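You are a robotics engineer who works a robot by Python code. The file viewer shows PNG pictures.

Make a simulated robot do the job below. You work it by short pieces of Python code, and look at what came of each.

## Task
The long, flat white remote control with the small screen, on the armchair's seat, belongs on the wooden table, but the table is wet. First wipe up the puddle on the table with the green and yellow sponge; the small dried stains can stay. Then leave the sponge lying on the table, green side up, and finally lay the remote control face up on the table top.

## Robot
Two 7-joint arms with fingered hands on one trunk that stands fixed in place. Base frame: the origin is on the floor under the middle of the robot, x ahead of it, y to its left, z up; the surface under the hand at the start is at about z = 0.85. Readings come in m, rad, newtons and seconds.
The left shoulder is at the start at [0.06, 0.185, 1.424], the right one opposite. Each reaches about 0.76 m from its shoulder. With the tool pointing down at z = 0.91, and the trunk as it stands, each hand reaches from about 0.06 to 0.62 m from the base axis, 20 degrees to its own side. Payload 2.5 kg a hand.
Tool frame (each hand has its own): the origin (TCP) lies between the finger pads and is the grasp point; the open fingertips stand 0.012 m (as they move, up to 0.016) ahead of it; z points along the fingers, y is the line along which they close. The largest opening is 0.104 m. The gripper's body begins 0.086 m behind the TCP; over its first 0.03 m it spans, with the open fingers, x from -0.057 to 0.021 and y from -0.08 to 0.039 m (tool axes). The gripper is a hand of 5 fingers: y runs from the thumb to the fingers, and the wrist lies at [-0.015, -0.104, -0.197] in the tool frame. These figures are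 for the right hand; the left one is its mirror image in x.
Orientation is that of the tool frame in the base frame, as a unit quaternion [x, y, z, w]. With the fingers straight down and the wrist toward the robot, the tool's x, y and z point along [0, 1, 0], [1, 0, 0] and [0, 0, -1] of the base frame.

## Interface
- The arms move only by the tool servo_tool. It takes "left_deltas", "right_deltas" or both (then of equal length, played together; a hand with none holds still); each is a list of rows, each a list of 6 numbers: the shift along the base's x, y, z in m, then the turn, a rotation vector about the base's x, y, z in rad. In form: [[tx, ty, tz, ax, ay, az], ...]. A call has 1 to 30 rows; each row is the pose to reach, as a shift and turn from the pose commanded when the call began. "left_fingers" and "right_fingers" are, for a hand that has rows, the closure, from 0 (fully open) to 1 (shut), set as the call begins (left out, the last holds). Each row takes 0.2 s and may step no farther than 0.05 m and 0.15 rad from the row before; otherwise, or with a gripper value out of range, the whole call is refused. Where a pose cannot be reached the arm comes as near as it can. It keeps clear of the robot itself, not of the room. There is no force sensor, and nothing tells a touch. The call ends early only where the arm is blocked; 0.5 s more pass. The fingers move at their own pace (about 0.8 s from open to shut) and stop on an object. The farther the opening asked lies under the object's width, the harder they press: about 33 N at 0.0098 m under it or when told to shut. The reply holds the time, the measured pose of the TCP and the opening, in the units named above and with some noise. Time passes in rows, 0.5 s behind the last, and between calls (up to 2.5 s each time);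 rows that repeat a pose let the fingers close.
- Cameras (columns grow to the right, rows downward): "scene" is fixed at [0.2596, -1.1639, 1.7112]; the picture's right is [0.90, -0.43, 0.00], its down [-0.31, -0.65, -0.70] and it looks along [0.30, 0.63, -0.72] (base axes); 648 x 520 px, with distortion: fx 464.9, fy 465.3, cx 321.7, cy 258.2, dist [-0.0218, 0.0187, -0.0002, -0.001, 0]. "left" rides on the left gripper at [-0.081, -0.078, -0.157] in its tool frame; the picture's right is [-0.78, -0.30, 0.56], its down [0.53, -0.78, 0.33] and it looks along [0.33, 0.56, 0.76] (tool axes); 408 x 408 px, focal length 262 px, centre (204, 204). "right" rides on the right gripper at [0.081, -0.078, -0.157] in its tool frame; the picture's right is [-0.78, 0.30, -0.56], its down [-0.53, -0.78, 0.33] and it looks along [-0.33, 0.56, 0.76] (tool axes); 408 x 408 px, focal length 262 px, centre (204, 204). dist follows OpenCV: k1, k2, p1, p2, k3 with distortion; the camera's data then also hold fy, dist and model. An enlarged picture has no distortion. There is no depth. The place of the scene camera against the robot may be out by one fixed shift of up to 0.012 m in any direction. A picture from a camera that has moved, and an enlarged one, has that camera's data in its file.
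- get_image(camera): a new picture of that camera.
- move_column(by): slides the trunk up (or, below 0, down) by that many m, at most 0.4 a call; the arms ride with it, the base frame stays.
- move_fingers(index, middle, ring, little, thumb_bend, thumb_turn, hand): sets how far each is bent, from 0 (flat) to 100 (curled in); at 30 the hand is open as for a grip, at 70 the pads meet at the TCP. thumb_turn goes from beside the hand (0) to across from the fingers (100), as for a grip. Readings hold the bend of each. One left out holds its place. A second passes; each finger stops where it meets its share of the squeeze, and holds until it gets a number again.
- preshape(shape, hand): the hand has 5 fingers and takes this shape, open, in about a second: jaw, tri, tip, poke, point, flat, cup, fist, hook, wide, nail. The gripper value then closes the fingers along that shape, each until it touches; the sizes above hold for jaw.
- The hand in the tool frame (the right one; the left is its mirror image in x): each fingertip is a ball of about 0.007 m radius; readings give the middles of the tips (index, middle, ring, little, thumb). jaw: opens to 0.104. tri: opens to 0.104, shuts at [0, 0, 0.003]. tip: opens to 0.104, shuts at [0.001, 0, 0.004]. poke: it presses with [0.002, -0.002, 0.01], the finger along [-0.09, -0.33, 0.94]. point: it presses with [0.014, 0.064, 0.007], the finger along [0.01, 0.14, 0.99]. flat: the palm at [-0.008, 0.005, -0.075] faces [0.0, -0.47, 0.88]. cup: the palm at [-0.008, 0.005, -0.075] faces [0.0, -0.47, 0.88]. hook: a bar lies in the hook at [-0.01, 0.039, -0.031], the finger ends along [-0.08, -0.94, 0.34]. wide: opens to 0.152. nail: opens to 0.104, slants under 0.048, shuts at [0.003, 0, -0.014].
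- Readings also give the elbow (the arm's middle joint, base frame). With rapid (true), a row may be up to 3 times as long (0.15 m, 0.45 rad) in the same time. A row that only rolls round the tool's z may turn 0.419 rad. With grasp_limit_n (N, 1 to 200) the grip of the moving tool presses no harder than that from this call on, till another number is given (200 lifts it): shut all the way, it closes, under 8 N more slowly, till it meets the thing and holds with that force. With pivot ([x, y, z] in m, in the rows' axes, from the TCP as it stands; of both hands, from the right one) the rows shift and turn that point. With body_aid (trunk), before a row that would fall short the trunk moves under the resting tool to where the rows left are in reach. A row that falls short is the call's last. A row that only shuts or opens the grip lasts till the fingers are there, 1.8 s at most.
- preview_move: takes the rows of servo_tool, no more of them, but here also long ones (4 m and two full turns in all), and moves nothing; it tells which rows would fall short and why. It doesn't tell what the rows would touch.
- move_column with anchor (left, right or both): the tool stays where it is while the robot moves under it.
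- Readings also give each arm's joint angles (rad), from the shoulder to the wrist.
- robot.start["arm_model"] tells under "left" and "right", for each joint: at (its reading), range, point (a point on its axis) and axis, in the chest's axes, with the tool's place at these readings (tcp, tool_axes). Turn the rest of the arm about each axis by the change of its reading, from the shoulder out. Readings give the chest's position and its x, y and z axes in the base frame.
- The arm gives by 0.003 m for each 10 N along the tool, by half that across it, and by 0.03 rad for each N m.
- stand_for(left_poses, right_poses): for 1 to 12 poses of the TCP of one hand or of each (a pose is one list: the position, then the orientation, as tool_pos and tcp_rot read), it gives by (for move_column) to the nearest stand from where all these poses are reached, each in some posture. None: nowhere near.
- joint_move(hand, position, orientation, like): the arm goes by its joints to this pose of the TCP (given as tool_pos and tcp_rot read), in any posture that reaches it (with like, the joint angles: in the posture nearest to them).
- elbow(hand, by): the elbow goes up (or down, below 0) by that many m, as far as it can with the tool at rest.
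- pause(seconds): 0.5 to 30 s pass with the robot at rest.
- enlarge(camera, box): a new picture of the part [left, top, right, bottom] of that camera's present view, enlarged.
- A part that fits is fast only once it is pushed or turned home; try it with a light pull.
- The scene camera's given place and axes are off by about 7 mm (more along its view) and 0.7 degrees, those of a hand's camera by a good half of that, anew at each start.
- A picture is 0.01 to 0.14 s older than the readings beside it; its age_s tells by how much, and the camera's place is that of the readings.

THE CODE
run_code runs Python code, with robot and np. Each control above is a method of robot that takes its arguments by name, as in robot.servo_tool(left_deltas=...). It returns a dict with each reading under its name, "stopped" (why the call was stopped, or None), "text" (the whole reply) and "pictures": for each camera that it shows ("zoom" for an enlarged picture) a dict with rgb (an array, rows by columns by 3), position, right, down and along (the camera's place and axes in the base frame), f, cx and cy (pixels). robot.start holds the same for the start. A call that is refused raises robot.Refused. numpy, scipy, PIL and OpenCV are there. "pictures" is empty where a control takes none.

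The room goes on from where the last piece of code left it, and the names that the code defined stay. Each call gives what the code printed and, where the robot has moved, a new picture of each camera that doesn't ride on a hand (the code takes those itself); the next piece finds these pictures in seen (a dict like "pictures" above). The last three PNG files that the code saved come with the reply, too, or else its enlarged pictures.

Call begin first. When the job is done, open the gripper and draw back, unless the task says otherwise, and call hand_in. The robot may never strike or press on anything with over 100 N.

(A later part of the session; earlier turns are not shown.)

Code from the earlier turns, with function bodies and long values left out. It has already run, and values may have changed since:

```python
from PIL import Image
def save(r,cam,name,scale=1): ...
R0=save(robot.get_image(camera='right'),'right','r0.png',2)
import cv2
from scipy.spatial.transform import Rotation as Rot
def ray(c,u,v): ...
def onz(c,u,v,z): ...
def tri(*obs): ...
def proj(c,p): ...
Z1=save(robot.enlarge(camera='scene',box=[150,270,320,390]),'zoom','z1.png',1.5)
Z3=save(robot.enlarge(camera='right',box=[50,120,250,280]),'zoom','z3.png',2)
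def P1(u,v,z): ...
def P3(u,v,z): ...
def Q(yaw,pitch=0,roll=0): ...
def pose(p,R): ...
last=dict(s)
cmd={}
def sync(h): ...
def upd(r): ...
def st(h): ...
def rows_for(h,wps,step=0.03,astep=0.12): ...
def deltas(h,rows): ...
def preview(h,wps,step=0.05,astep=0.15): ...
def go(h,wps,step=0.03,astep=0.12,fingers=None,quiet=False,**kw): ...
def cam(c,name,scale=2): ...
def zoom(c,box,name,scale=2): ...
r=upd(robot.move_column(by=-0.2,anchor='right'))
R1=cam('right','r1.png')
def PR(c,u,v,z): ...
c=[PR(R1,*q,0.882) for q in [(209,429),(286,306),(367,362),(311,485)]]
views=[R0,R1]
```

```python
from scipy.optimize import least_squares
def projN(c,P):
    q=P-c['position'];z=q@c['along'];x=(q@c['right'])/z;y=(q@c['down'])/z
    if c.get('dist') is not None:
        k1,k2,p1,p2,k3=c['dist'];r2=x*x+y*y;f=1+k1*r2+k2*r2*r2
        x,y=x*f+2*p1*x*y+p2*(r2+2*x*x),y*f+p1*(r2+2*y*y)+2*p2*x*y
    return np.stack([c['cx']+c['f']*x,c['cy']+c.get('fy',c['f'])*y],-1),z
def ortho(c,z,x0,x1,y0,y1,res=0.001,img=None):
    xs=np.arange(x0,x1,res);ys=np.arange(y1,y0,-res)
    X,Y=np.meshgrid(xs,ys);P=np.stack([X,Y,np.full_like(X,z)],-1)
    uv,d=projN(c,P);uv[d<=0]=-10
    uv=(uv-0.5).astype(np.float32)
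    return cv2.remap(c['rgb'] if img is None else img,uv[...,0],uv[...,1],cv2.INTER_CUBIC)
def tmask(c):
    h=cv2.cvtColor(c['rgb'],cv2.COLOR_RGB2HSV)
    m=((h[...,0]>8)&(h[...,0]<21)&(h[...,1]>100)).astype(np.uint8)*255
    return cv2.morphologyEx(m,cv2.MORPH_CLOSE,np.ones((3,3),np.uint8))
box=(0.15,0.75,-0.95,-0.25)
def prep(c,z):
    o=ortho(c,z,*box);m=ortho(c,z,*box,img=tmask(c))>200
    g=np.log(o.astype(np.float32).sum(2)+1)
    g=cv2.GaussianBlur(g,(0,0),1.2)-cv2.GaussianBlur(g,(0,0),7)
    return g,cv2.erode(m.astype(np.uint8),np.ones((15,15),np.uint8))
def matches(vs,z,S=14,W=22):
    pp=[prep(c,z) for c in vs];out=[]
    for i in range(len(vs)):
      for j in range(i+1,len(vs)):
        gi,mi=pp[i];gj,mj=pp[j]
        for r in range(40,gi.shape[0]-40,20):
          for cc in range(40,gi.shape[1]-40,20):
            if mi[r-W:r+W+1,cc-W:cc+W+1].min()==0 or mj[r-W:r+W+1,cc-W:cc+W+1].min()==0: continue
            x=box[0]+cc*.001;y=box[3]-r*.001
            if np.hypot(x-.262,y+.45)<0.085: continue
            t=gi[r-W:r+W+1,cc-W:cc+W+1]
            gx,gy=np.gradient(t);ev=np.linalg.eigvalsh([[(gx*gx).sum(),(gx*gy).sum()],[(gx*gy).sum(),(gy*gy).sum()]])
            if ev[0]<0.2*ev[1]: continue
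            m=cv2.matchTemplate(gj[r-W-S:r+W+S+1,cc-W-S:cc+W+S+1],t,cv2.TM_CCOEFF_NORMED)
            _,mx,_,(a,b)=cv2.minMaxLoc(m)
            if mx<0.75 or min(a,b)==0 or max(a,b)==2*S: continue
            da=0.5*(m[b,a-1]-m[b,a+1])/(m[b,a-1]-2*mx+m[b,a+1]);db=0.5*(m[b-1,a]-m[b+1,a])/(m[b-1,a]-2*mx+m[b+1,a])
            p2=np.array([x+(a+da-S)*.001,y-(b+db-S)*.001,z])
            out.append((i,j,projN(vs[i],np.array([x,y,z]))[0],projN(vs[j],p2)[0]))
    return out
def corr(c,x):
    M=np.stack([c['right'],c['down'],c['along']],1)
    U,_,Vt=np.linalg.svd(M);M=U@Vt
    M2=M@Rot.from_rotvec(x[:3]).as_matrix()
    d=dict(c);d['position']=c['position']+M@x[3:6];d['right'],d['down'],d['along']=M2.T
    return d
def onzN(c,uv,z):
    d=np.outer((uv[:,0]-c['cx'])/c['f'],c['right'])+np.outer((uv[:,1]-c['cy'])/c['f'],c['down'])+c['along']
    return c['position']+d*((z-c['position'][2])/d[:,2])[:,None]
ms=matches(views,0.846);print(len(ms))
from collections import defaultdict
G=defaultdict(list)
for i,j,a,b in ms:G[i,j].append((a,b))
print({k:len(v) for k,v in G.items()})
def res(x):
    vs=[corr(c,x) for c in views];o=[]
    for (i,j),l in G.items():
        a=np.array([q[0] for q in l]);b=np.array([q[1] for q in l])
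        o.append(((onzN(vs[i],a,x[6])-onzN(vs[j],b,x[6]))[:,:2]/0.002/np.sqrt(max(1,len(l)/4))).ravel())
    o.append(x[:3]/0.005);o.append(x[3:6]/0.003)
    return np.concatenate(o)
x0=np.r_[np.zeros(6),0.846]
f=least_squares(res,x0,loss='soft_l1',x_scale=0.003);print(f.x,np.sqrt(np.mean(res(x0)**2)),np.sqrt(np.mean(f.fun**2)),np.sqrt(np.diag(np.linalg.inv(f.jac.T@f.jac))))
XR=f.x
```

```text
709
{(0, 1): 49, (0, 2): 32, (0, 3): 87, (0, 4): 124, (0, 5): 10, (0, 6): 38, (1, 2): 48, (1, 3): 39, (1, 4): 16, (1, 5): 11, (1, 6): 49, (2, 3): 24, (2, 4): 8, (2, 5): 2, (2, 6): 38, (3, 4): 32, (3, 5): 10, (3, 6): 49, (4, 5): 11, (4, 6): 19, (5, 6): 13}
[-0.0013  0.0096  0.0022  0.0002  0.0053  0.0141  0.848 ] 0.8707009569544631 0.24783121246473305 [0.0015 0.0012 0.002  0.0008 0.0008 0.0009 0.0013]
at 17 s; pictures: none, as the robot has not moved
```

```python
def tipsw(h):
    R=Rot.from_quat(last[h+'_tcp_rot']);return np.array(last[h+'_tool_pos'])+R.apply(last[h+'_fingertips'])
from PIL import ImageDraw
def overlay(c,pts,name,scale=2,rad=0.007,c2=None):
    im=Image.fromarray(c['rgb']).resize((c['rgb'].shape[1]*scale,c['rgb'].shape[0]*scale),Image.LANCZOS);d=ImageDraw.Draw(im)
    for cc,col in ((c,'red'),(c2,'lime')):
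        if cc is None: continue
        uv,z=projN(cc,np.array(pts))
        for (u,v),zz in zip(uv*scale,z):
            r=cc['f']*rad/zz*scale;d.ellipse([u-r,v-r,u+r,v+r],outline=col)
    im.save(name)
overlay(views[-1],tipsw('right'),'o.png',2,c2=corr(views[-1],XR))
vs=[corr(c,XR) for c in views]
def greenrect(c,z):
    o=ortho(c,z,0.15,0.6,-0.75,-0.3,0.0005).astype(int)
    m=((o[...,1]>o[...,0]+8)&(o[...,1]>o[...,2]+3)).astype(np.uint8)
    cs,_=cv2.findContours(m,cv2.RETR_EXTERNAL,cv2.CHAIN_APPROX_NONE);k=max(cs,key=cv2.contourArea)
    (u,v),(w,h),a=cv2.minAreaRect(k)
    return np.array([0.15+u*.0005,-0.3-v*.0005,w*.0005,h*.0005,-a])
for z in (0.874,0.878,0.882):
    print(z)
    for i in (1,2,5,6): print(greenrect(vs[i],z))
for z in (0.848,):
    print(PR(vs[1],150,292,z),PR(vs[1],278,574,z),P1(875,234,z),P1(446,378,z))
```

```text
0.874
[  0.4223  -0.5817   0.0949   0.0633 -54.7066]
[  0.422   -0.5826   0.0952   0.0645 -54.4623]
[  0.4223  -0.5826   0.097    0.0644 -54.7824]
[  0.4221  -0.5822   0.0967   0.0637 -54.6052]
0.878
[  0.4215  -0.5793   0.0935   0.0622 -54.6375]
[  0.4219  -0.5802   0.0935   0.0633 -54.5829]
[  0.4214  -0.5791   0.0954   0.0633 -54.7029]
[  0.421   -0.5785   0.0951   0.0627 -54.4623]
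0.882
[  0.4208  -0.5769   0.092    0.0613 -54.5829]
[  0.4219  -0.5778   0.0918   0.0622 -54.5829]
[  0.4205  -0.5756   0.0939   0.0622 -54.7029]
[  0.4199  -0.5748   0.0936   0.0616 -54.6052]
[ 0.5147 -0.5402  0.848 ] [ 0.3337 -0.5317  0.848 ] [ 0.5191 -0.5215  0.848 ] [ 0.3362 -0.5144  0.848 ]
at 17 s; pictures: o.png
```

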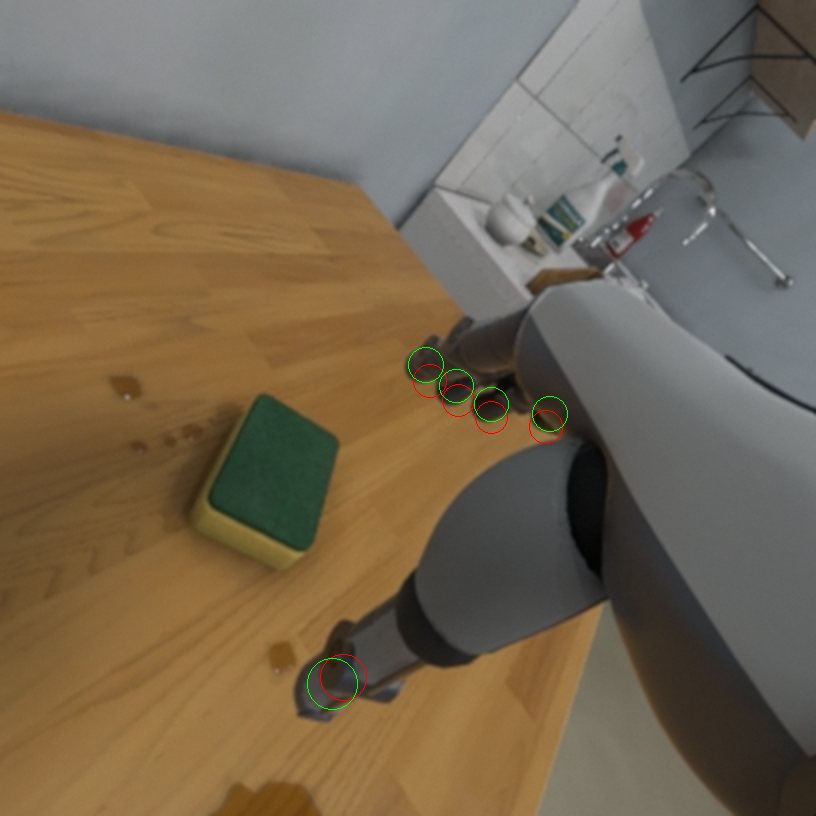

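```python
r=upd(robot.preshape(shape='wide',hand='right'));print(last['right_fingertips'],last['right_opening'])
preview('right',[([0.4255,-0.576,0.93],Q(-54.6)),([0.4255,-0.576,0.868],Q(-54.6))])
go('right',[([0.4255,-0.576,0.93],Q(-54.6))])
V=corr(cam('right','r.png'),XR)
print(greenrect(V,0.878))
```

```text
[[0.0057, 0.0816, -0.0138], [-0.0107, 0.0816, -0.0128], [-0.0273, 0.0789, -0.0141], [-0.0451, 0.0741, -0.0341], [-0.0005, -0.0835, -0.0135]] 0.1514
every row is in reach
right fingertips at the last pose, as now bent (base frame): [[0.478, -0.64, 0.88], [0.464, -0.65, 0.879], [0.449, -0.657, 0.88], [0.432, -0.663, 0.9], [0.377, -0.51, 0.881]]
right t 19.5 pos [ 0.4263 -0.5776  0.9282] ypr [-54.6   0.5  -0.1] open 0.151 cmd [ 0.4255 -0.576   0.93  ] elbow [0.168, -0.347, 1.0347] chestz 1.2248 stopped None
   j [0.442, 0.593, 0.567, 1.312, 0.056, -1.386, 0.248] bend [14.0, 16.0, 13.0, 0.0, 0.0, 100.0]
[  0.4219  -0.5788   0.0928   0.0633 -54.7276]
at 20 s; pictures: scene, r.png
```

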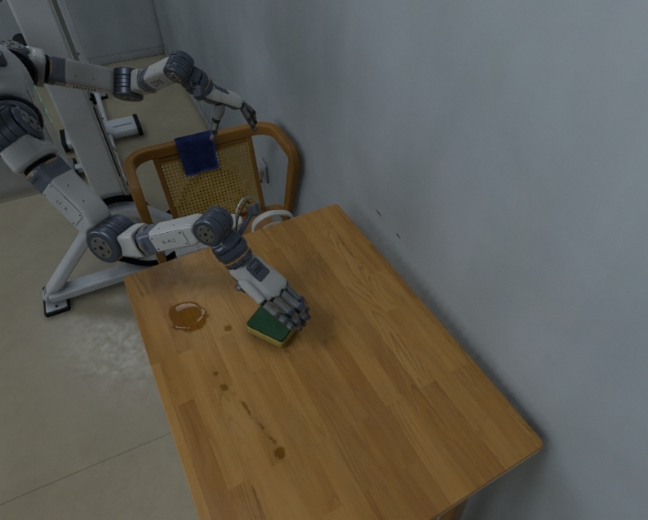

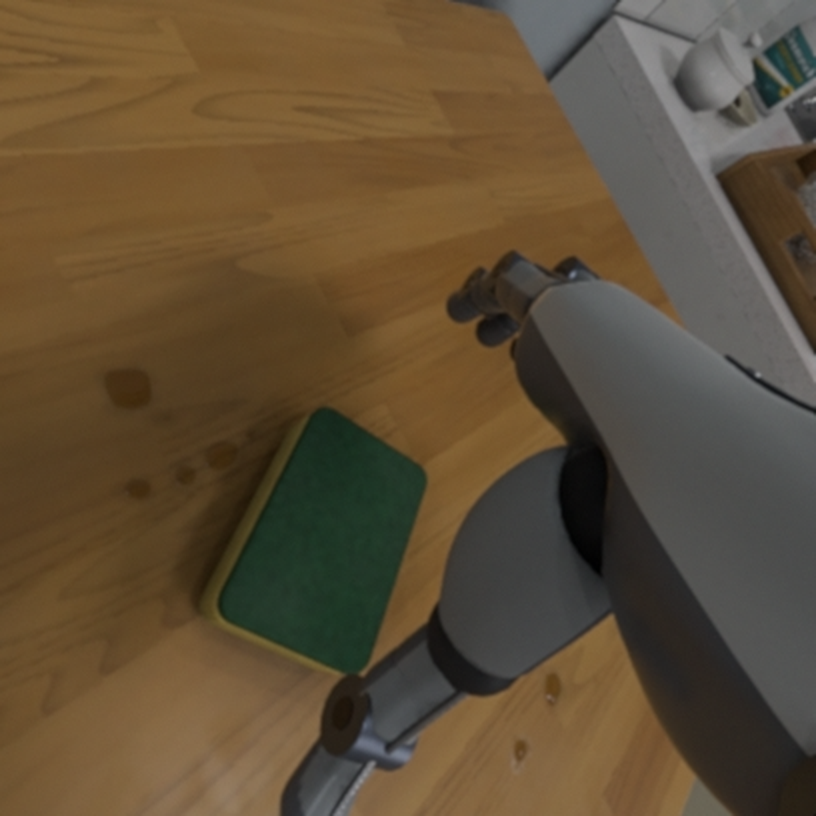

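```python
def hold(h,n=3,fingers=None,**kw):
    a={h+'_deltas':[[0]*6]*n}
    if fingers is not None:a[h+'_fingers']=fingers
    r=upd(robot.servo_tool(**a,**kw))
    if r['stopped']: print('STOPPED',r['text'])
    return r
for f_ in (0.25,0.38,0.45,0.15):
    hold('right',2,f_);print(f_,last['right_opening'],last['right_fingertips'],last['right_bend'])
st('right')
```

```text
0.25 0.1141 [[0.0066, 0.063, 0.0001], [-0.0113, 0.0647, 0.0009], [-0.0282, 0.0652, -0.0025], [-0.0431, 0.0616, -0.0221], [0.0006, -0.0654, -0.0013]] [29.0, 27.0, 26.0, 25.0, 19.0, 97.0]
0.38 0.0931 [[0.0057, 0.0537, 0.0043], [-0.011, 0.0534, 0.0036], [-0.0267, 0.0551, -0.0002], [-0.0434, 0.054, -0.0167], [-0.0001, -0.0552, 0.0029]] [34.0, 34.0, 34.0, 35.0, 34.0, 98.0]
0.45 0.0852 [[0.0059, 0.0486, 0.0035], [-0.0114, 0.049, 0.0041], [-0.0275, 0.0493, 0.0], [-0.0429, 0.0496, -0.0153], [0.0005, -0.0492, 0.0033]] [38.0, 38.0, 38.0, 39.0, 37.0, 98.0]
0.15 0.1286 [[0.0057, 0.0707, -0.0053], [-0.0106, 0.0719, -0.0039], [-0.0276, 0.0723, -0.0073], [-0.0428, 0.0696, -0.0272], [0.0, -0.0719, -0.0049]] [23.0, 23.0, 21.0, 15.0, 0.0, 100.0]
right t 24.4 pos [ 0.4265 -0.577   0.9267] ypr [-54.6   0.1  -0.1] open 0.1286 cmd [ 0.4255 -0.576   0.93  ] elbow [0.1676, -0.3405, 1.0347] chestz 1.2248 stopped None
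   j [0.435, 0.588, 0.569, 1.319, 0.054, -1.381, 0.25] bend [23.0, 23.0, 21.0, 15.0, 0.0, 100.0]
at 24 s; pictures: scene
```

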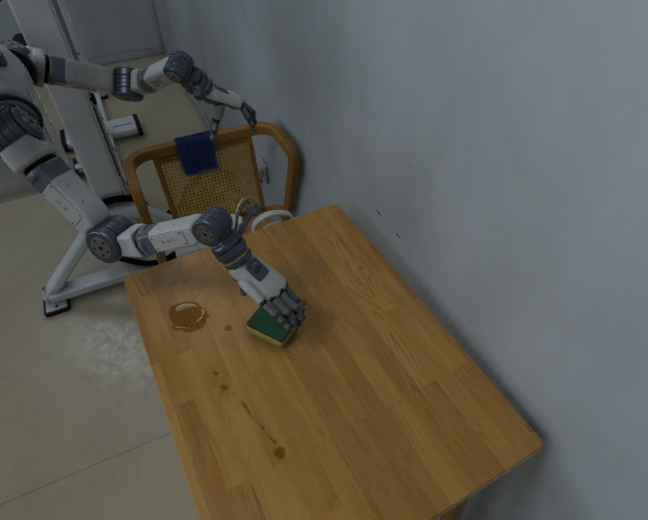

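```python
def meas(h,n=6):
    ps=[];qs=[]
    for i in range(n):
        r=upd(robot.get_image(camera=h));ps.append(r[h+'_tool_pos']);qs.append(r[h+'_tcp_rot'])
    return np.mean(ps,0),Rot.from_quat(qs).mean(),np.std(ps,0)
m=meas('right');print(m[0],m[2])
cmd['right']=(m[0],m[1])
go('right',[([0.4255,-0.576,0.885],Q(-54.6))],step=0.015)
go('right',[([0.4255,-0.576,0.869],Q(-54.6))],step=0.006)
V=corr(cam('right','r.png'),XR)
zoom('scene',[220,260,340,370],'z.png',1.3);
```

```text
Traceback (most recent call last):
  File "code14", line 7, in <module>
    m=meas('right');print(m[0],m[2])
  File "code14", line 5, in meas
    r=upd(robot.get_image(camera=h));ps.append(r[h+'_tool_pos']);qs.append(r[h+'_tcp_rot'])
                                               ~^^^^^^^^^^^^^^^
KeyError: 'right_tool_pos'
at 24 s; pictures: none, as the robot has not moved
```

```python
def meas(h,n=4):
    ps=[];qs=[]
    for i in range(n):
        r=upd(robot.pause(seconds=0.5));ps.append(r[h+'_tool_pos']);qs.append(r[h+'_tcp_rot'])
    return np.mean(ps,0),Rot.from_quat(qs).mean(),np.std(ps,0)
m=meas('right');print(m[0],m[2])
cmd['right']=(m[0],m[1])
go('right',[([0.4255,-0.576,0.885],Q(-54.6))],step=0.015)
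go('right',[([0.4255,-0.576,0.869],Q(-54.6))],step=0.006)
V=corr(cam('right','r.png'),XR)
zoom('scene',[220,260,340,370],'z.png',1.3);
```

```text
[ 0.4265 -0.5769  0.9267] [0. 0. 0.]
right t 27.4 pos [ 0.4247 -0.5753  0.8866] ypr [-54.6   0.3  -0.1] open 0.1287 cmd [ 0.4255 -0.576   0.885 ] elbow [0.1601, -0.3331, 1.0239] chestz 1.2248 stopped None
   j [0.384, 0.548, 0.579, 1.257, 0.045, -1.262, 0.264] bend [23.0, 23.0, 21.0, 15.0, 0.0, 100.0]
right t 28.3 pos [ 0.424  -0.5755  0.8706] ypr [-54.6   0.1  -0.1] open 0.1287 cmd [ 0.4255 -0.576   0.869 ] elbow [0.159, -0.3344, 1.0215] chestz 1.2248 stopped None
   j [0.37, 0.538, 0.581, 1.225, 0.042, -1.211, 0.267] bend [23.0, 23.0, 21.0, 15.0, 0.0, 100.0]
at 28 s; pictures: scene, r.png, z.png
```

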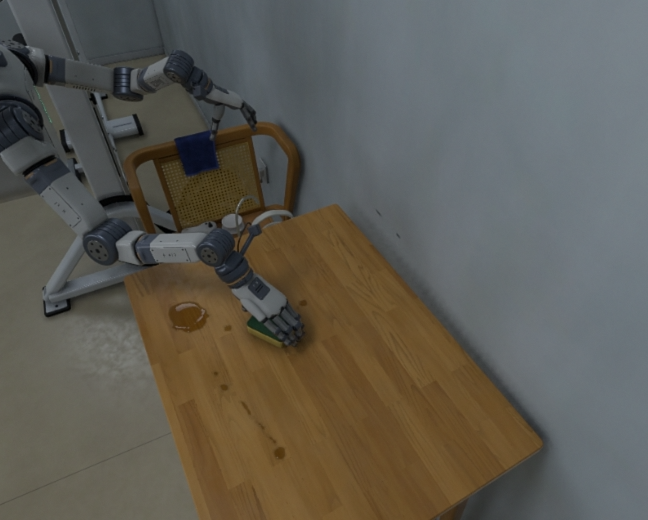

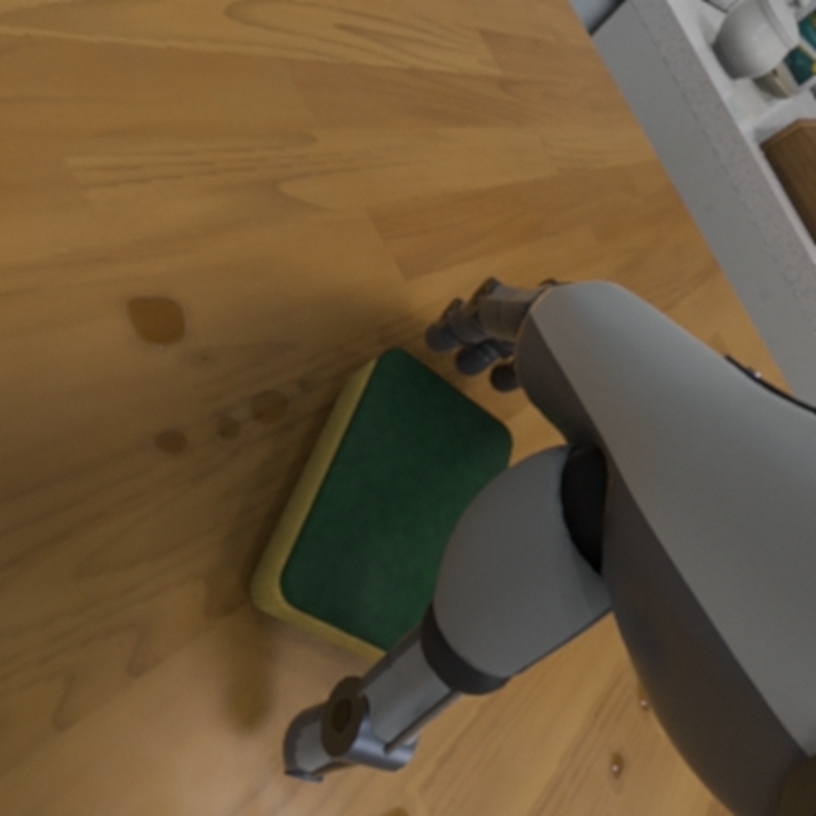

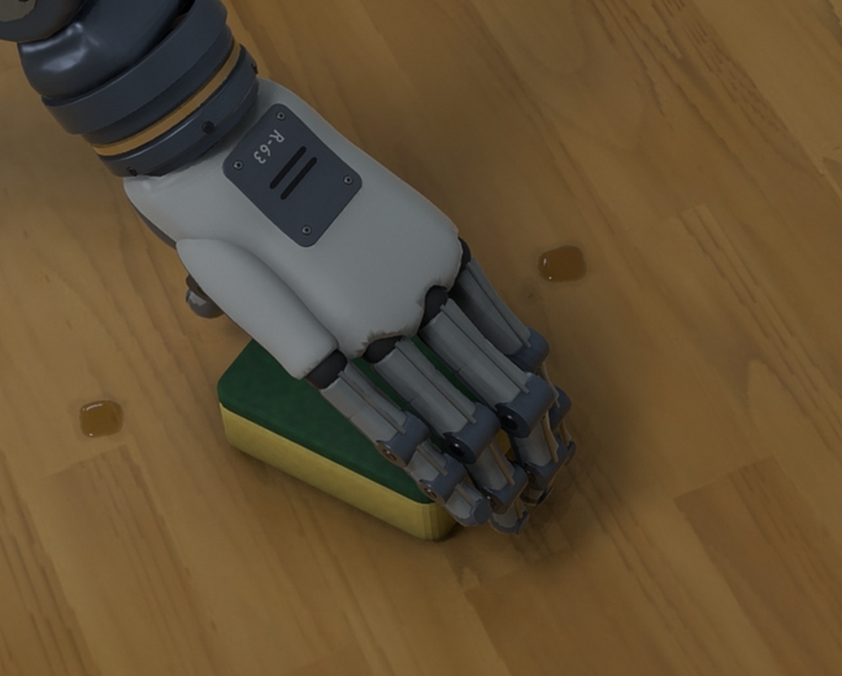

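```python
go('right',[([0.426,-0.576,0.867],Q(-54.6))],step=0.006,quiet=True)
hold('right',6,1.0,grasp_limit_n=15);st('right');print(last['right_fingertips'])
V=corr(cam('right','r.png'),XR)
zoom('scene',[220,260,340,370],'z.png',1.3);
```

```text
right t 31.7 pos [ 0.4252 -0.5762  0.8688] ypr [-54.6   0.1  -0.1] open 0.0726 cmd [ 0.426 -0.576  0.867] elbow [0.1579, -0.3337, 1.0207] chestz 1.2248 stopped None
   j [0.374, 0.538, 0.579, 1.213, 0.04, -1.203, 0.269] bend [49.0, 48.0, 48.0, 49.0, 36.0, 98.0]
[[0.0062, 0.0352, 0.0033], [-0.011, 0.0357, 0.0032], [-0.0269, 0.0351, 0.0003], [-0.0431, 0.0358, -0.0119], [0.0009, -0.0583, 0.0004]]
at 32 s; pictures: scene, r.png, z.png
```

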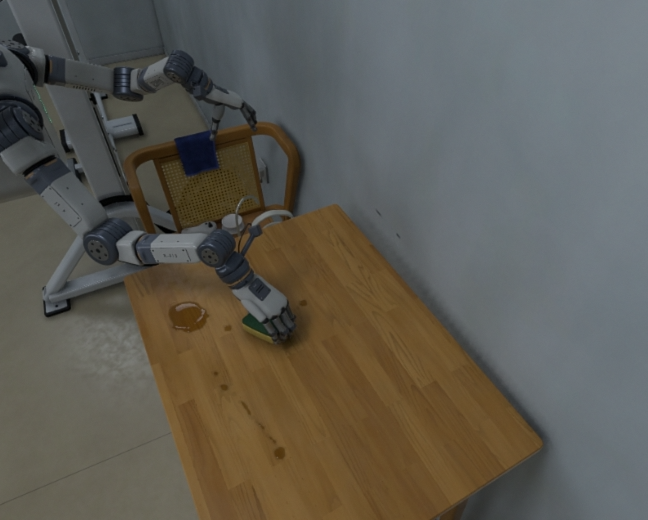

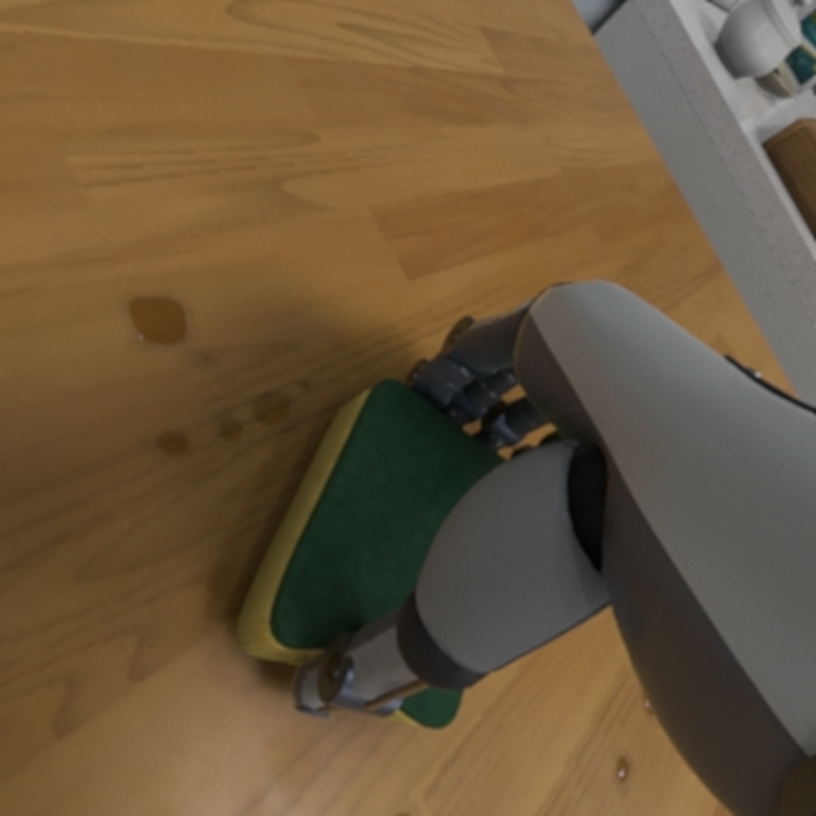

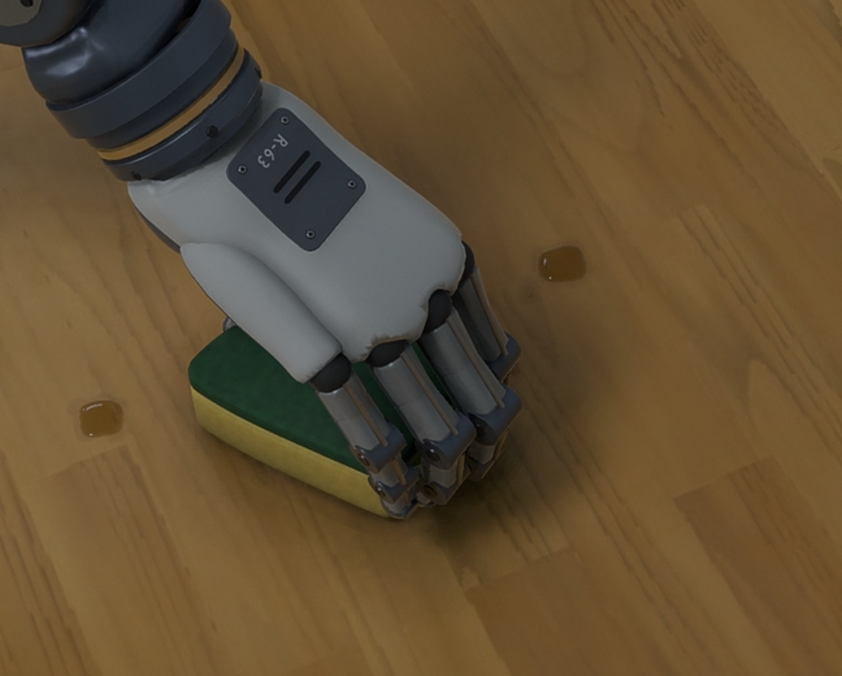

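```python
go('right',[([0.426,-0.576,0.91],Q(-54.6))],step=0.012);print(last['right_fingertips'])
V=corr(cam('right','r.png'),XR)
ZS=zoom('scene',[220,250,340,360],'z.png',1.3);
```

```text
right t 33.0 pos [ 0.4248 -0.5756  0.9114] ypr [-54.6   0.1  -0.1] open 0.0663 cmd [ 0.426 -0.576  0.91 ] elbow [0.1625, -0.3361, 1.0295] chestz 1.2248 stopped None
   j [0.412, 0.571, 0.574, 1.304, 0.051, -1.337, 0.257] bend [49.0, 56.0, 57.0, 65.0, 36.0, 97.0]
[[0.0062, 0.0341, 0.0032], [-0.011, 0.0252, 0.0049], [-0.0283, 0.0233, 0.0012], [-0.0441, 0.0153, -0.0117], [0.0024, -0.0589, 0.0011]]
at 33 s; pictures: scene, r.png, z.png
```

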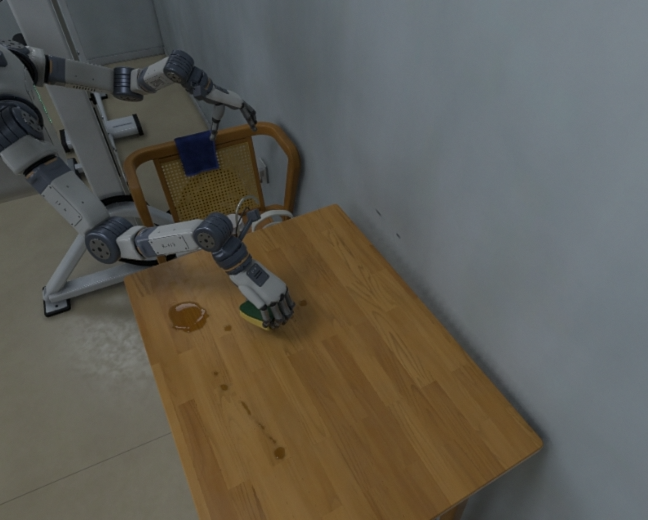

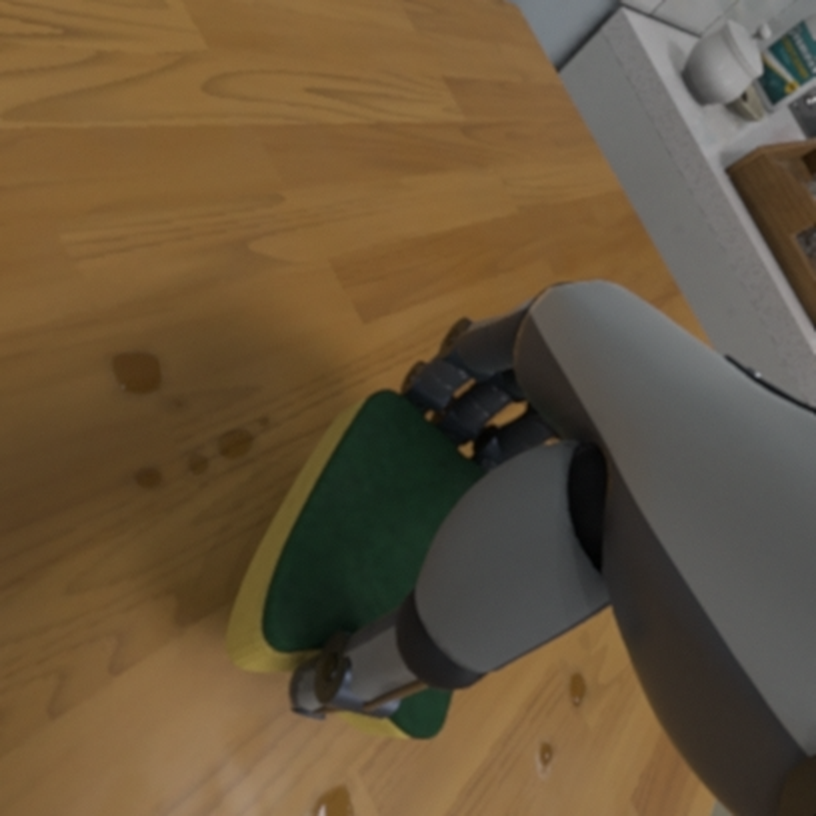

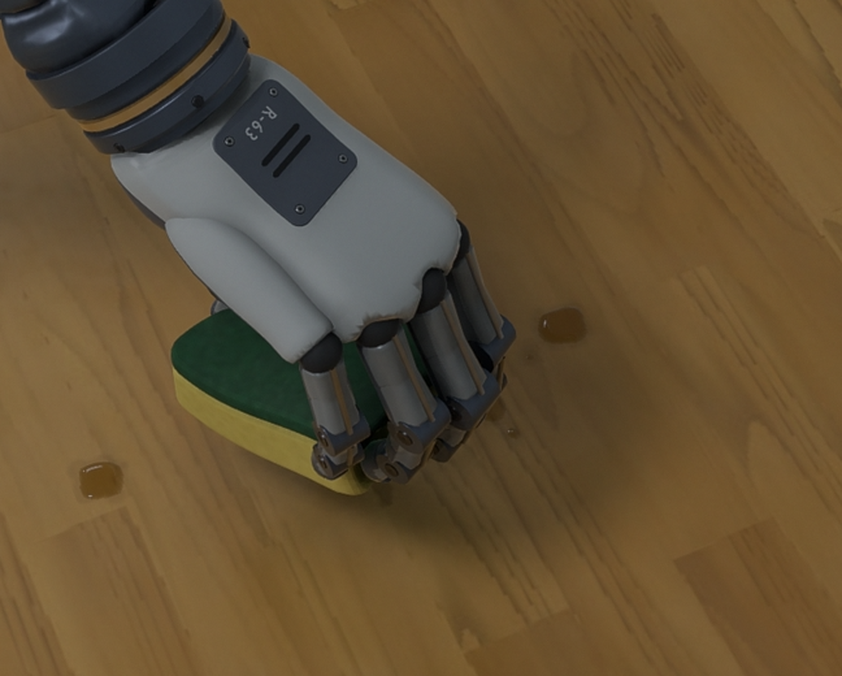

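```python
go('right',[([0.426,-0.576,0.868],Q(-54.6))],step=0.012);print(last['right_fingertips'])
hold('right',5,0.48);st('right');print(last['right_fingertips'])
V=corr(cam('right','r.png'),XR)
ZS=zoom('scene',[220,260,340,370],'z.png',1.3);
```

```text
right t 34.5 pos [ 0.4254 -0.5773  0.8737] ypr [-54.7  -0.1   0.1] open 0.0304 cmd [ 0.426 -0.576  0.868] elbow [0.1587, -0.333, 1.0204] chestz 1.2248 stopped None
   j [0.379, 0.541, 0.579, 1.222, 0.042, -1.213, 0.265] bend [63.0, 65.0, 63.0, 68.0, 53.0, 99.0]
[[0.0052, 0.0163, 0.0026], [-0.0103, 0.0138, 0.0052], [-0.0279, 0.0148, 0.0009], [-0.0423, 0.0125, -0.012], [0.0028, -0.0343, 0.003]]
right t 36.7 pos [ 0.4249 -0.577   0.8695] ypr [-54.6   0.1  -0.2] open 0.0767 cmd [ 0.426 -0.576  0.868] elbow [0.1594, -0.3316, 1.0192] chestz 1.2248 stopped None
   j [0.375, 0.538, 0.579, 1.22, 0.04, -1.208, 0.269] bend [42.0, 40.0, 43.0, 45.0, 41.0, 99.0]
[[0.0057, 0.0433, 0.0036], [-0.0114, 0.0467, 0.0039], [-0.0277, 0.0432, 0.0003], [-0.042, 0.0417, -0.0122], [0.001, -0.0427, 0.0037]]
at 37 s; pictures: scene, r.png, z.png
```

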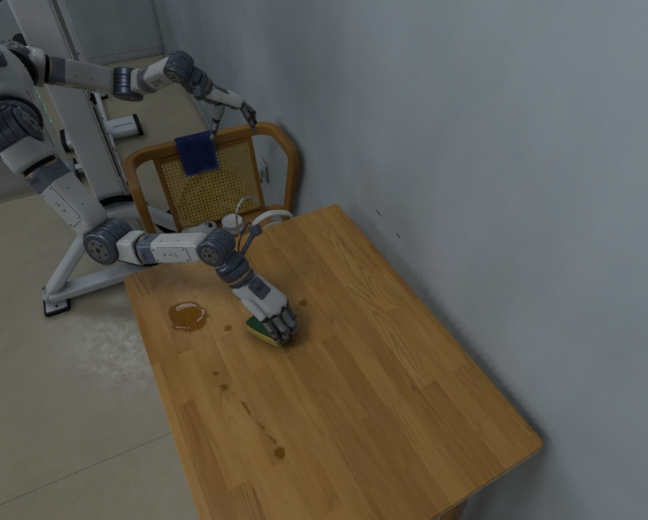

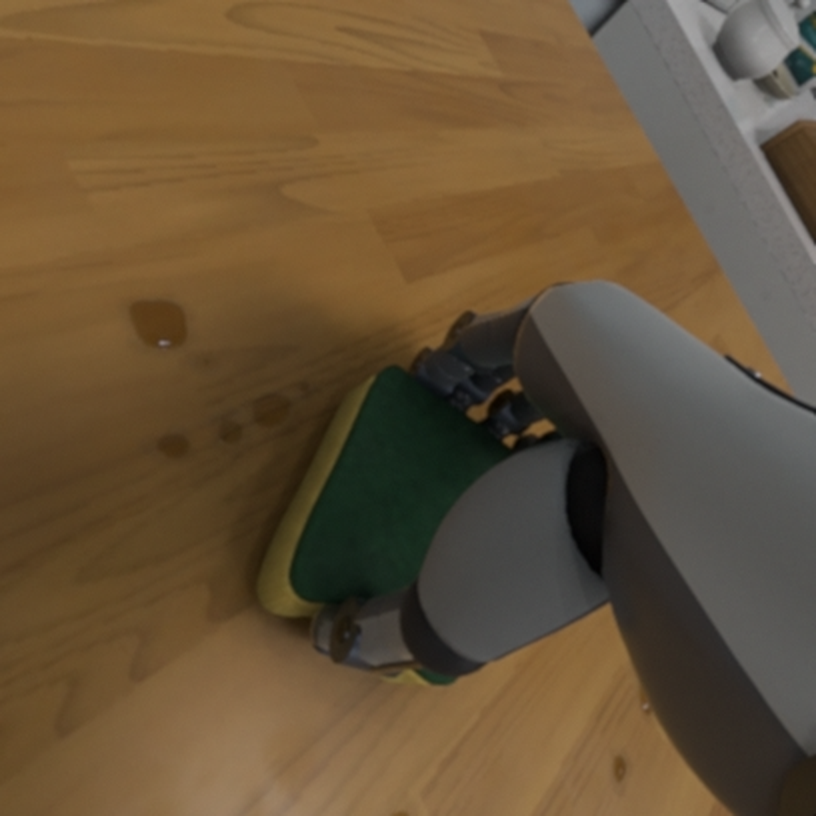

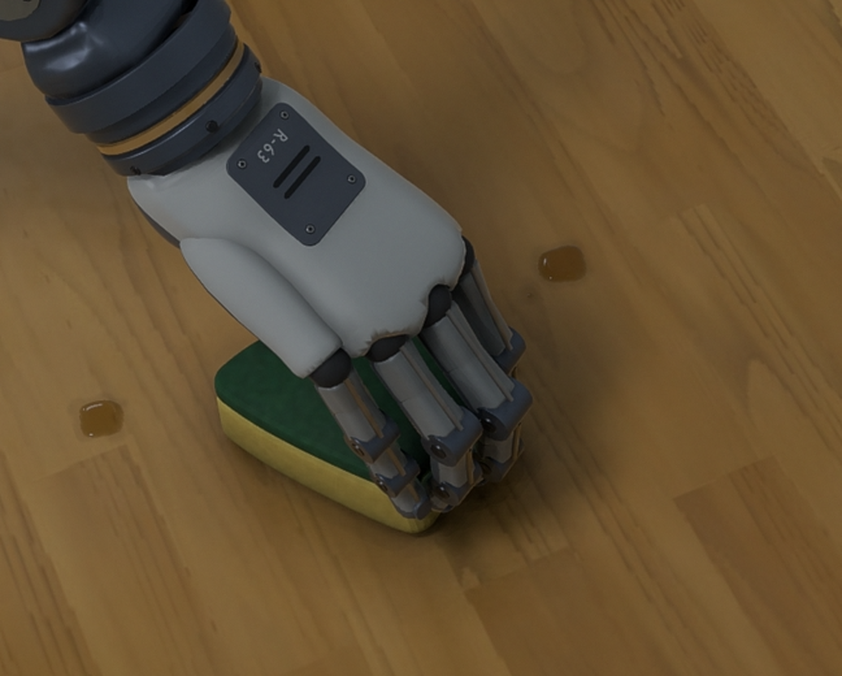

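```python
go('right',[([0.42,-0.57,0.90],Q(-54.6))],step=0.012);print(last['right_fingertips'])
V=corr(cam('right','r.png'),XR)
ZS=zoom('scene',[220,250,340,360],'z.png',1.3);
def grid(c,z,x0,x1,y0,y1,res=0.0005,stepg=0.05):
    o=Image.fromarray(ortho(c,z,x0,x1,y0,y1,res));d=ImageDraw.Draw(o)
    for x in np.arange(np.ceil(x0/stepg)*stepg,x1,stepg):
        u=(x-x0)/res;d.line([u,0,u,o.height],fill=(0,255,255),width=1);d.text((u+2,2),'%.2f'%x,fill='white')
    for y in np.arange(np.ceil(y0/stepg)*stepg,y1,stepg):
        v=(y1-y)/res;d.line([0,v,o.width,v],fill=(0,255,255),width=1);d.text((2,v+2),'%.2f'%y,fill='white')
    return np.array(o)
Image.fromarray(np.hstack([grid(vs[4],0.848,0.12,0.42,-0.62,-0.3),grid(Z1,0.848,0.12,0.42,-0.62,-0.3)])).save('g.png')
```

```text
right t 37.8 pos [ 0.4201 -0.5706  0.9011] ypr [-54.6   0.   -0.1] open 0.0762 cmd [ 0.42 -0.57  0.9 ] elbow [0.156, -0.3364, 1.0221] chestz 1.2248 stopped None
   j [0.365, 0.546, 0.592, 1.344, 0.051, -1.332, 0.264] bend [41.0, 40.0, 43.0, 46.0, 40.0, 98.0]
[[0.0068, 0.0451, 0.0043], [-0.0126, 0.0475, 0.0042], [-0.0277, 0.0432, 0.0003], [-0.042, 0.0407, -0.0119], [-0.0003, -0.0478, 0.0028]]
at 38 s; pictures: scene, r.png, z.png, g.png
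```

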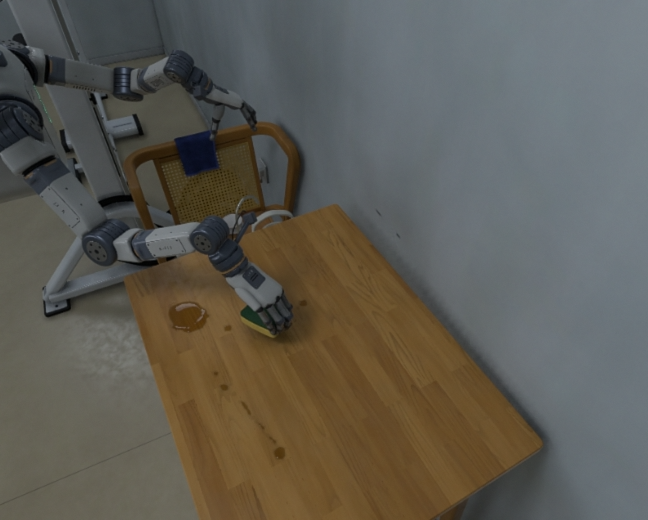

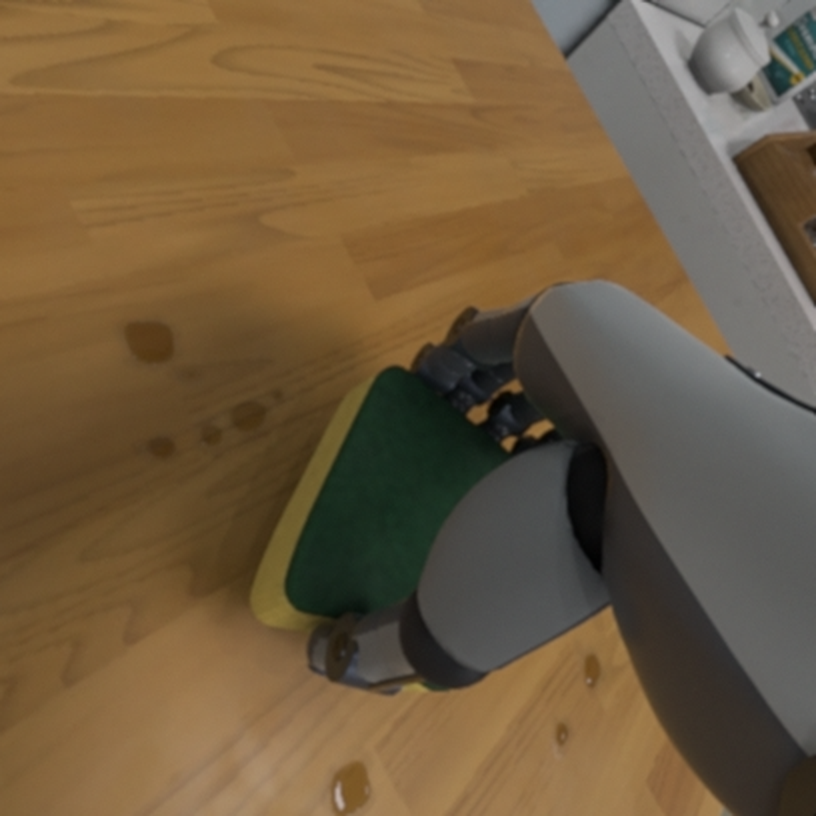

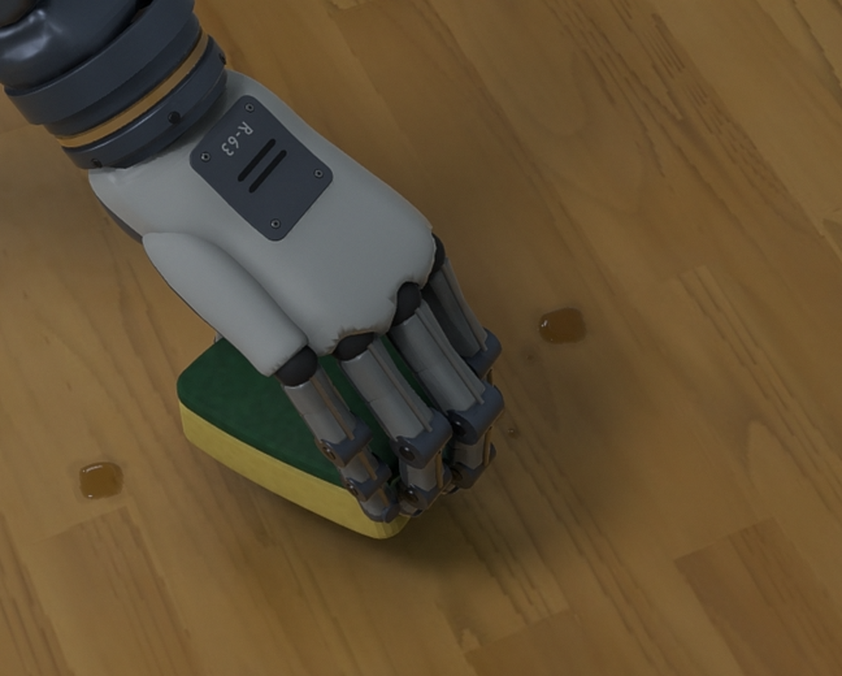

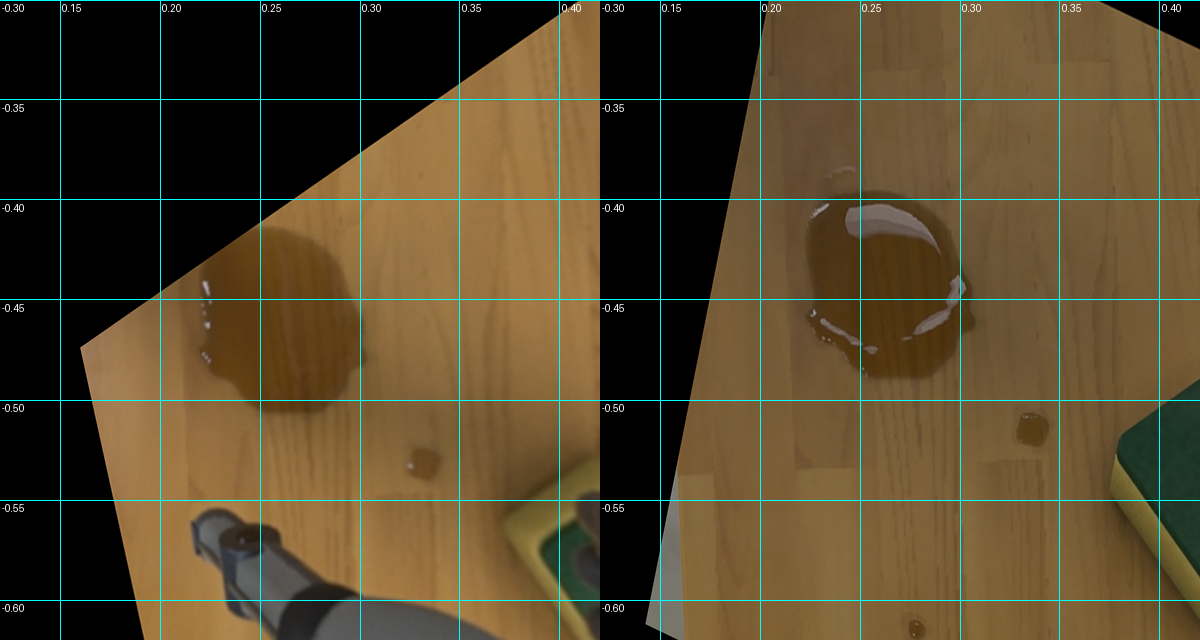

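```python
go('right',[([0.263,-0.457,0.90],Q(-54.6))],step=0.025,fingers=0.51)
go('right',[([0.263,-0.457,0.874],Q(-54.6))],step=0.008)
go('right',[([0.263,-0.457,0.866],Q(-54.6))],step=0.002)
upd(robot.pause(seconds=2));st('right');print(last['right_fingertips'])
V=corr(cam('right','r.png'),XR)
ZS=zoom('scene',[130,255,260,365],'z.png',1.3);
```

```text
right t 39.9 pos [ 0.2619 -0.4573  0.9005] ypr [-54.6  -0.1  -0.1] open 0.0752 cmd [ 0.263 -0.457  0.9  ] elbow [0.0057, -0.2482, 0.9668] chestz 1.2248 stopped None
   j [-0.269, 0.201, 0.836, 2.246, 0.175, -1.56, 0.318] bend [42.0, 40.0, 43.0, 46.0, 41.0, 99.0]
right t 41.1 pos [ 0.262  -0.4576  0.8759] ypr [-54.6   0.1  -0.2] open 0.0741 cmd [ 0.263 -0.457  0.874] elbow [-0.0176, -0.2589, 0.9753] chestz 1.2244 stopped None
   j [-0.361, 0.225, 0.768, 2.185, 0.182, -1.435, 0.415] bend [41.0, 39.0, 43.0, 46.0, 42.0, 99.0]
right t 42.3 pos [ 0.2626 -0.4572  0.8682] ypr [-54.6   0.1  -0.2] open 0.0741 cmd [ 0.263 -0.457  0.866] elbow [-0.0211, -0.2549, 0.9771] chestz 1.2244 stopped None
   j [-0.367, 0.211, 0.761, 2.168, 0.173, -1.405, 0.414] bend [41.0, 39.0, 43.0, 46.0, 42.0, 99.0]
right t 44.3 pos [ 0.2625 -0.4571  0.868 ] ypr [-54.6   0.1  -0.2] open 0.0741 cmd [ 0.263 -0.457  0.866] elbow [-0.0211, -0.2549, 0.9771] chestz 1.2243 stopped None
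   j [-0.367, 0.211, 0.761, 2.168, 0.171, -1.405, 0.414] bend [41.0, 39.0, 43.0, 46.0, 42.0, 99.0]
[[0.0067, 0.0459, 0.0026], [-0.0108, 0.0473, 0.0041], [-0.0277, 0.0432, 0.0003], [-0.042, 0.0407, -0.0119], [-0.0002, -0.0466, 0.0016]]
at 44 s; pictures: scene, r.png, z.png
```

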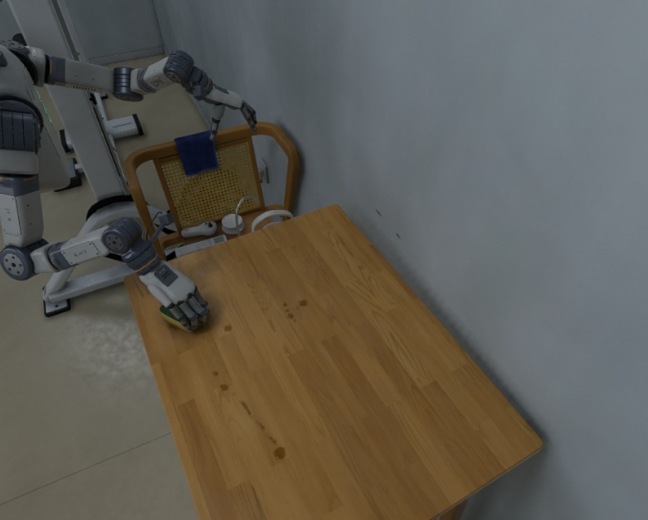

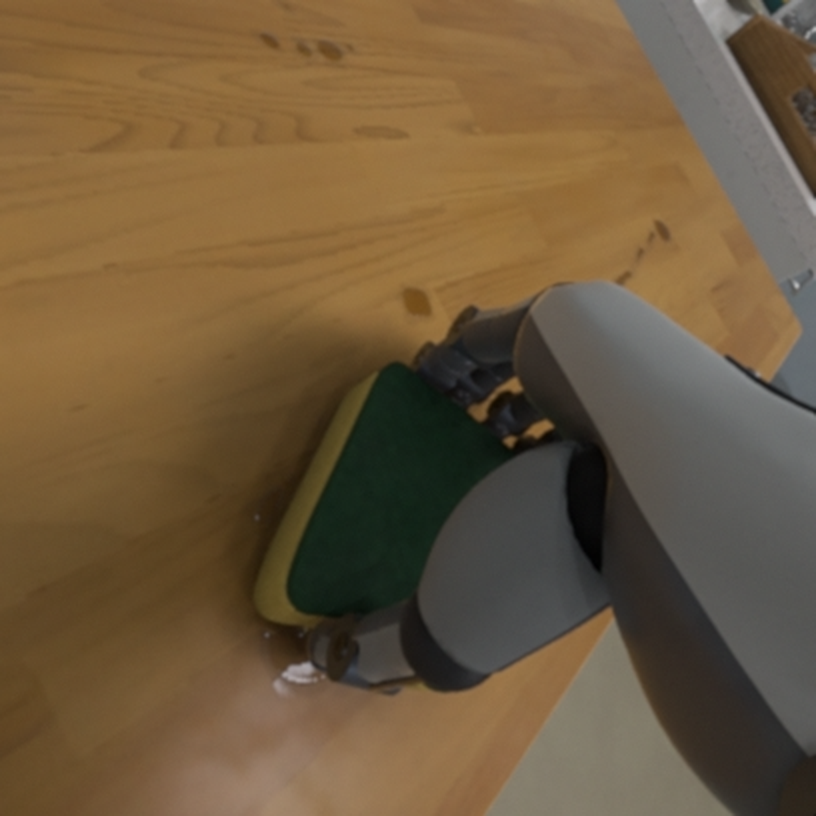

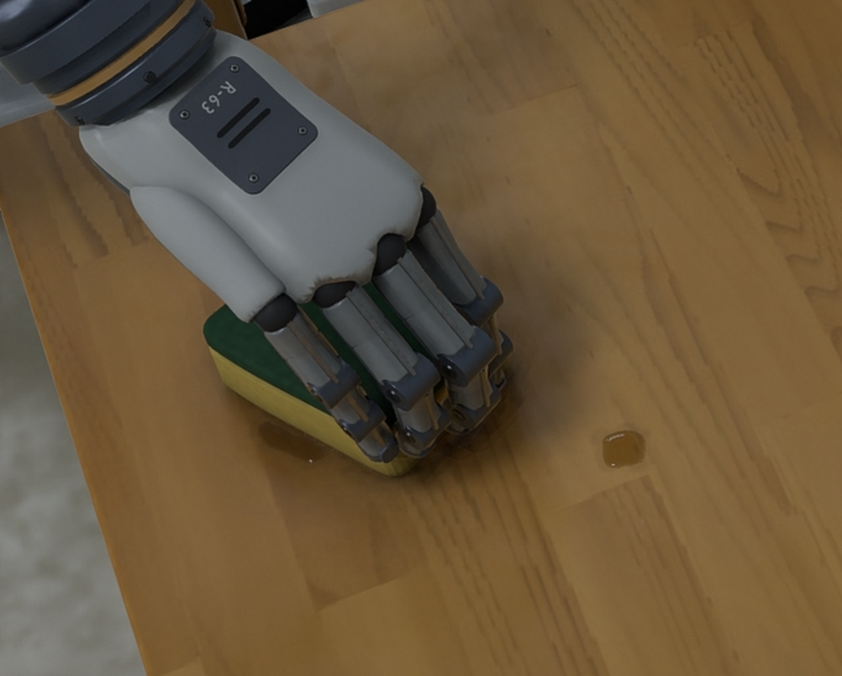

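```python
c0=np.array([0.263,-0.457]);zw=0.864
wps=[]
for a in np.arange(0,4*np.pi+0.01,np.pi/10):
    rr=min(0.032,0.032*a/(2*np.pi))
    wps.append(([c0[0]+rr*np.cos(a),c0[1]+rr*np.sin(a),zw],Q(-54.6)))
go('right',wps,step=0.011);print(last['right_fingertips'])
V=corr(cam('right','r.png'),XR)
go('right',[([0.295,-0.457,0.90],Q(-54.6))],step=0.01,quiet=True)
go('right',[([0.38,-0.45,0.91],Q(-54.6))],step=0.025)
ZS=zoom('scene',[130,255,260,365],'z.png',1.3);
V=corr(cam('right','r2.png'),XR)
```

```text
right t 53.5 pos [ 0.2948 -0.4565  0.8659] ypr [-54.7  -0.    0.1] open 0.0739 cmd [ 0.295 -0.457  0.864] elbow [-0.0149, -0.2955, 0.9899] chestz 1.2243 stopped None
   j [-0.372, 0.386, 0.616, 2.091, 0.18, -1.4, 0.62] bend [41.0, 39.0, 44.0, 46.0, 42.0, 99.0]
[[0.0061, 0.0452, 0.0028], [-0.0108, 0.0473, 0.0041], [-0.028, 0.043, 0.0004], [-0.042, 0.0407, -0.0119], [-0.0001, -0.0463, 0.0024]]
right t 56.1 pos [ 0.3801 -0.451   0.9114] ypr [-54.7   0.2   0.2] open 0.074 cmd [ 0.38 -0.45  0.91] elbow [0.0775, -0.3309, 0.9971] chestz 1.2243 stopped None
   j [-0.009, 0.536, 0.401, 1.943, 0.127, -1.602, 0.684] bend [41.0, 39.0, 44.0, 46.0, 42.0, 99.0]
at 56 s; pictures: scene, r.png, z.png, r2.png
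```

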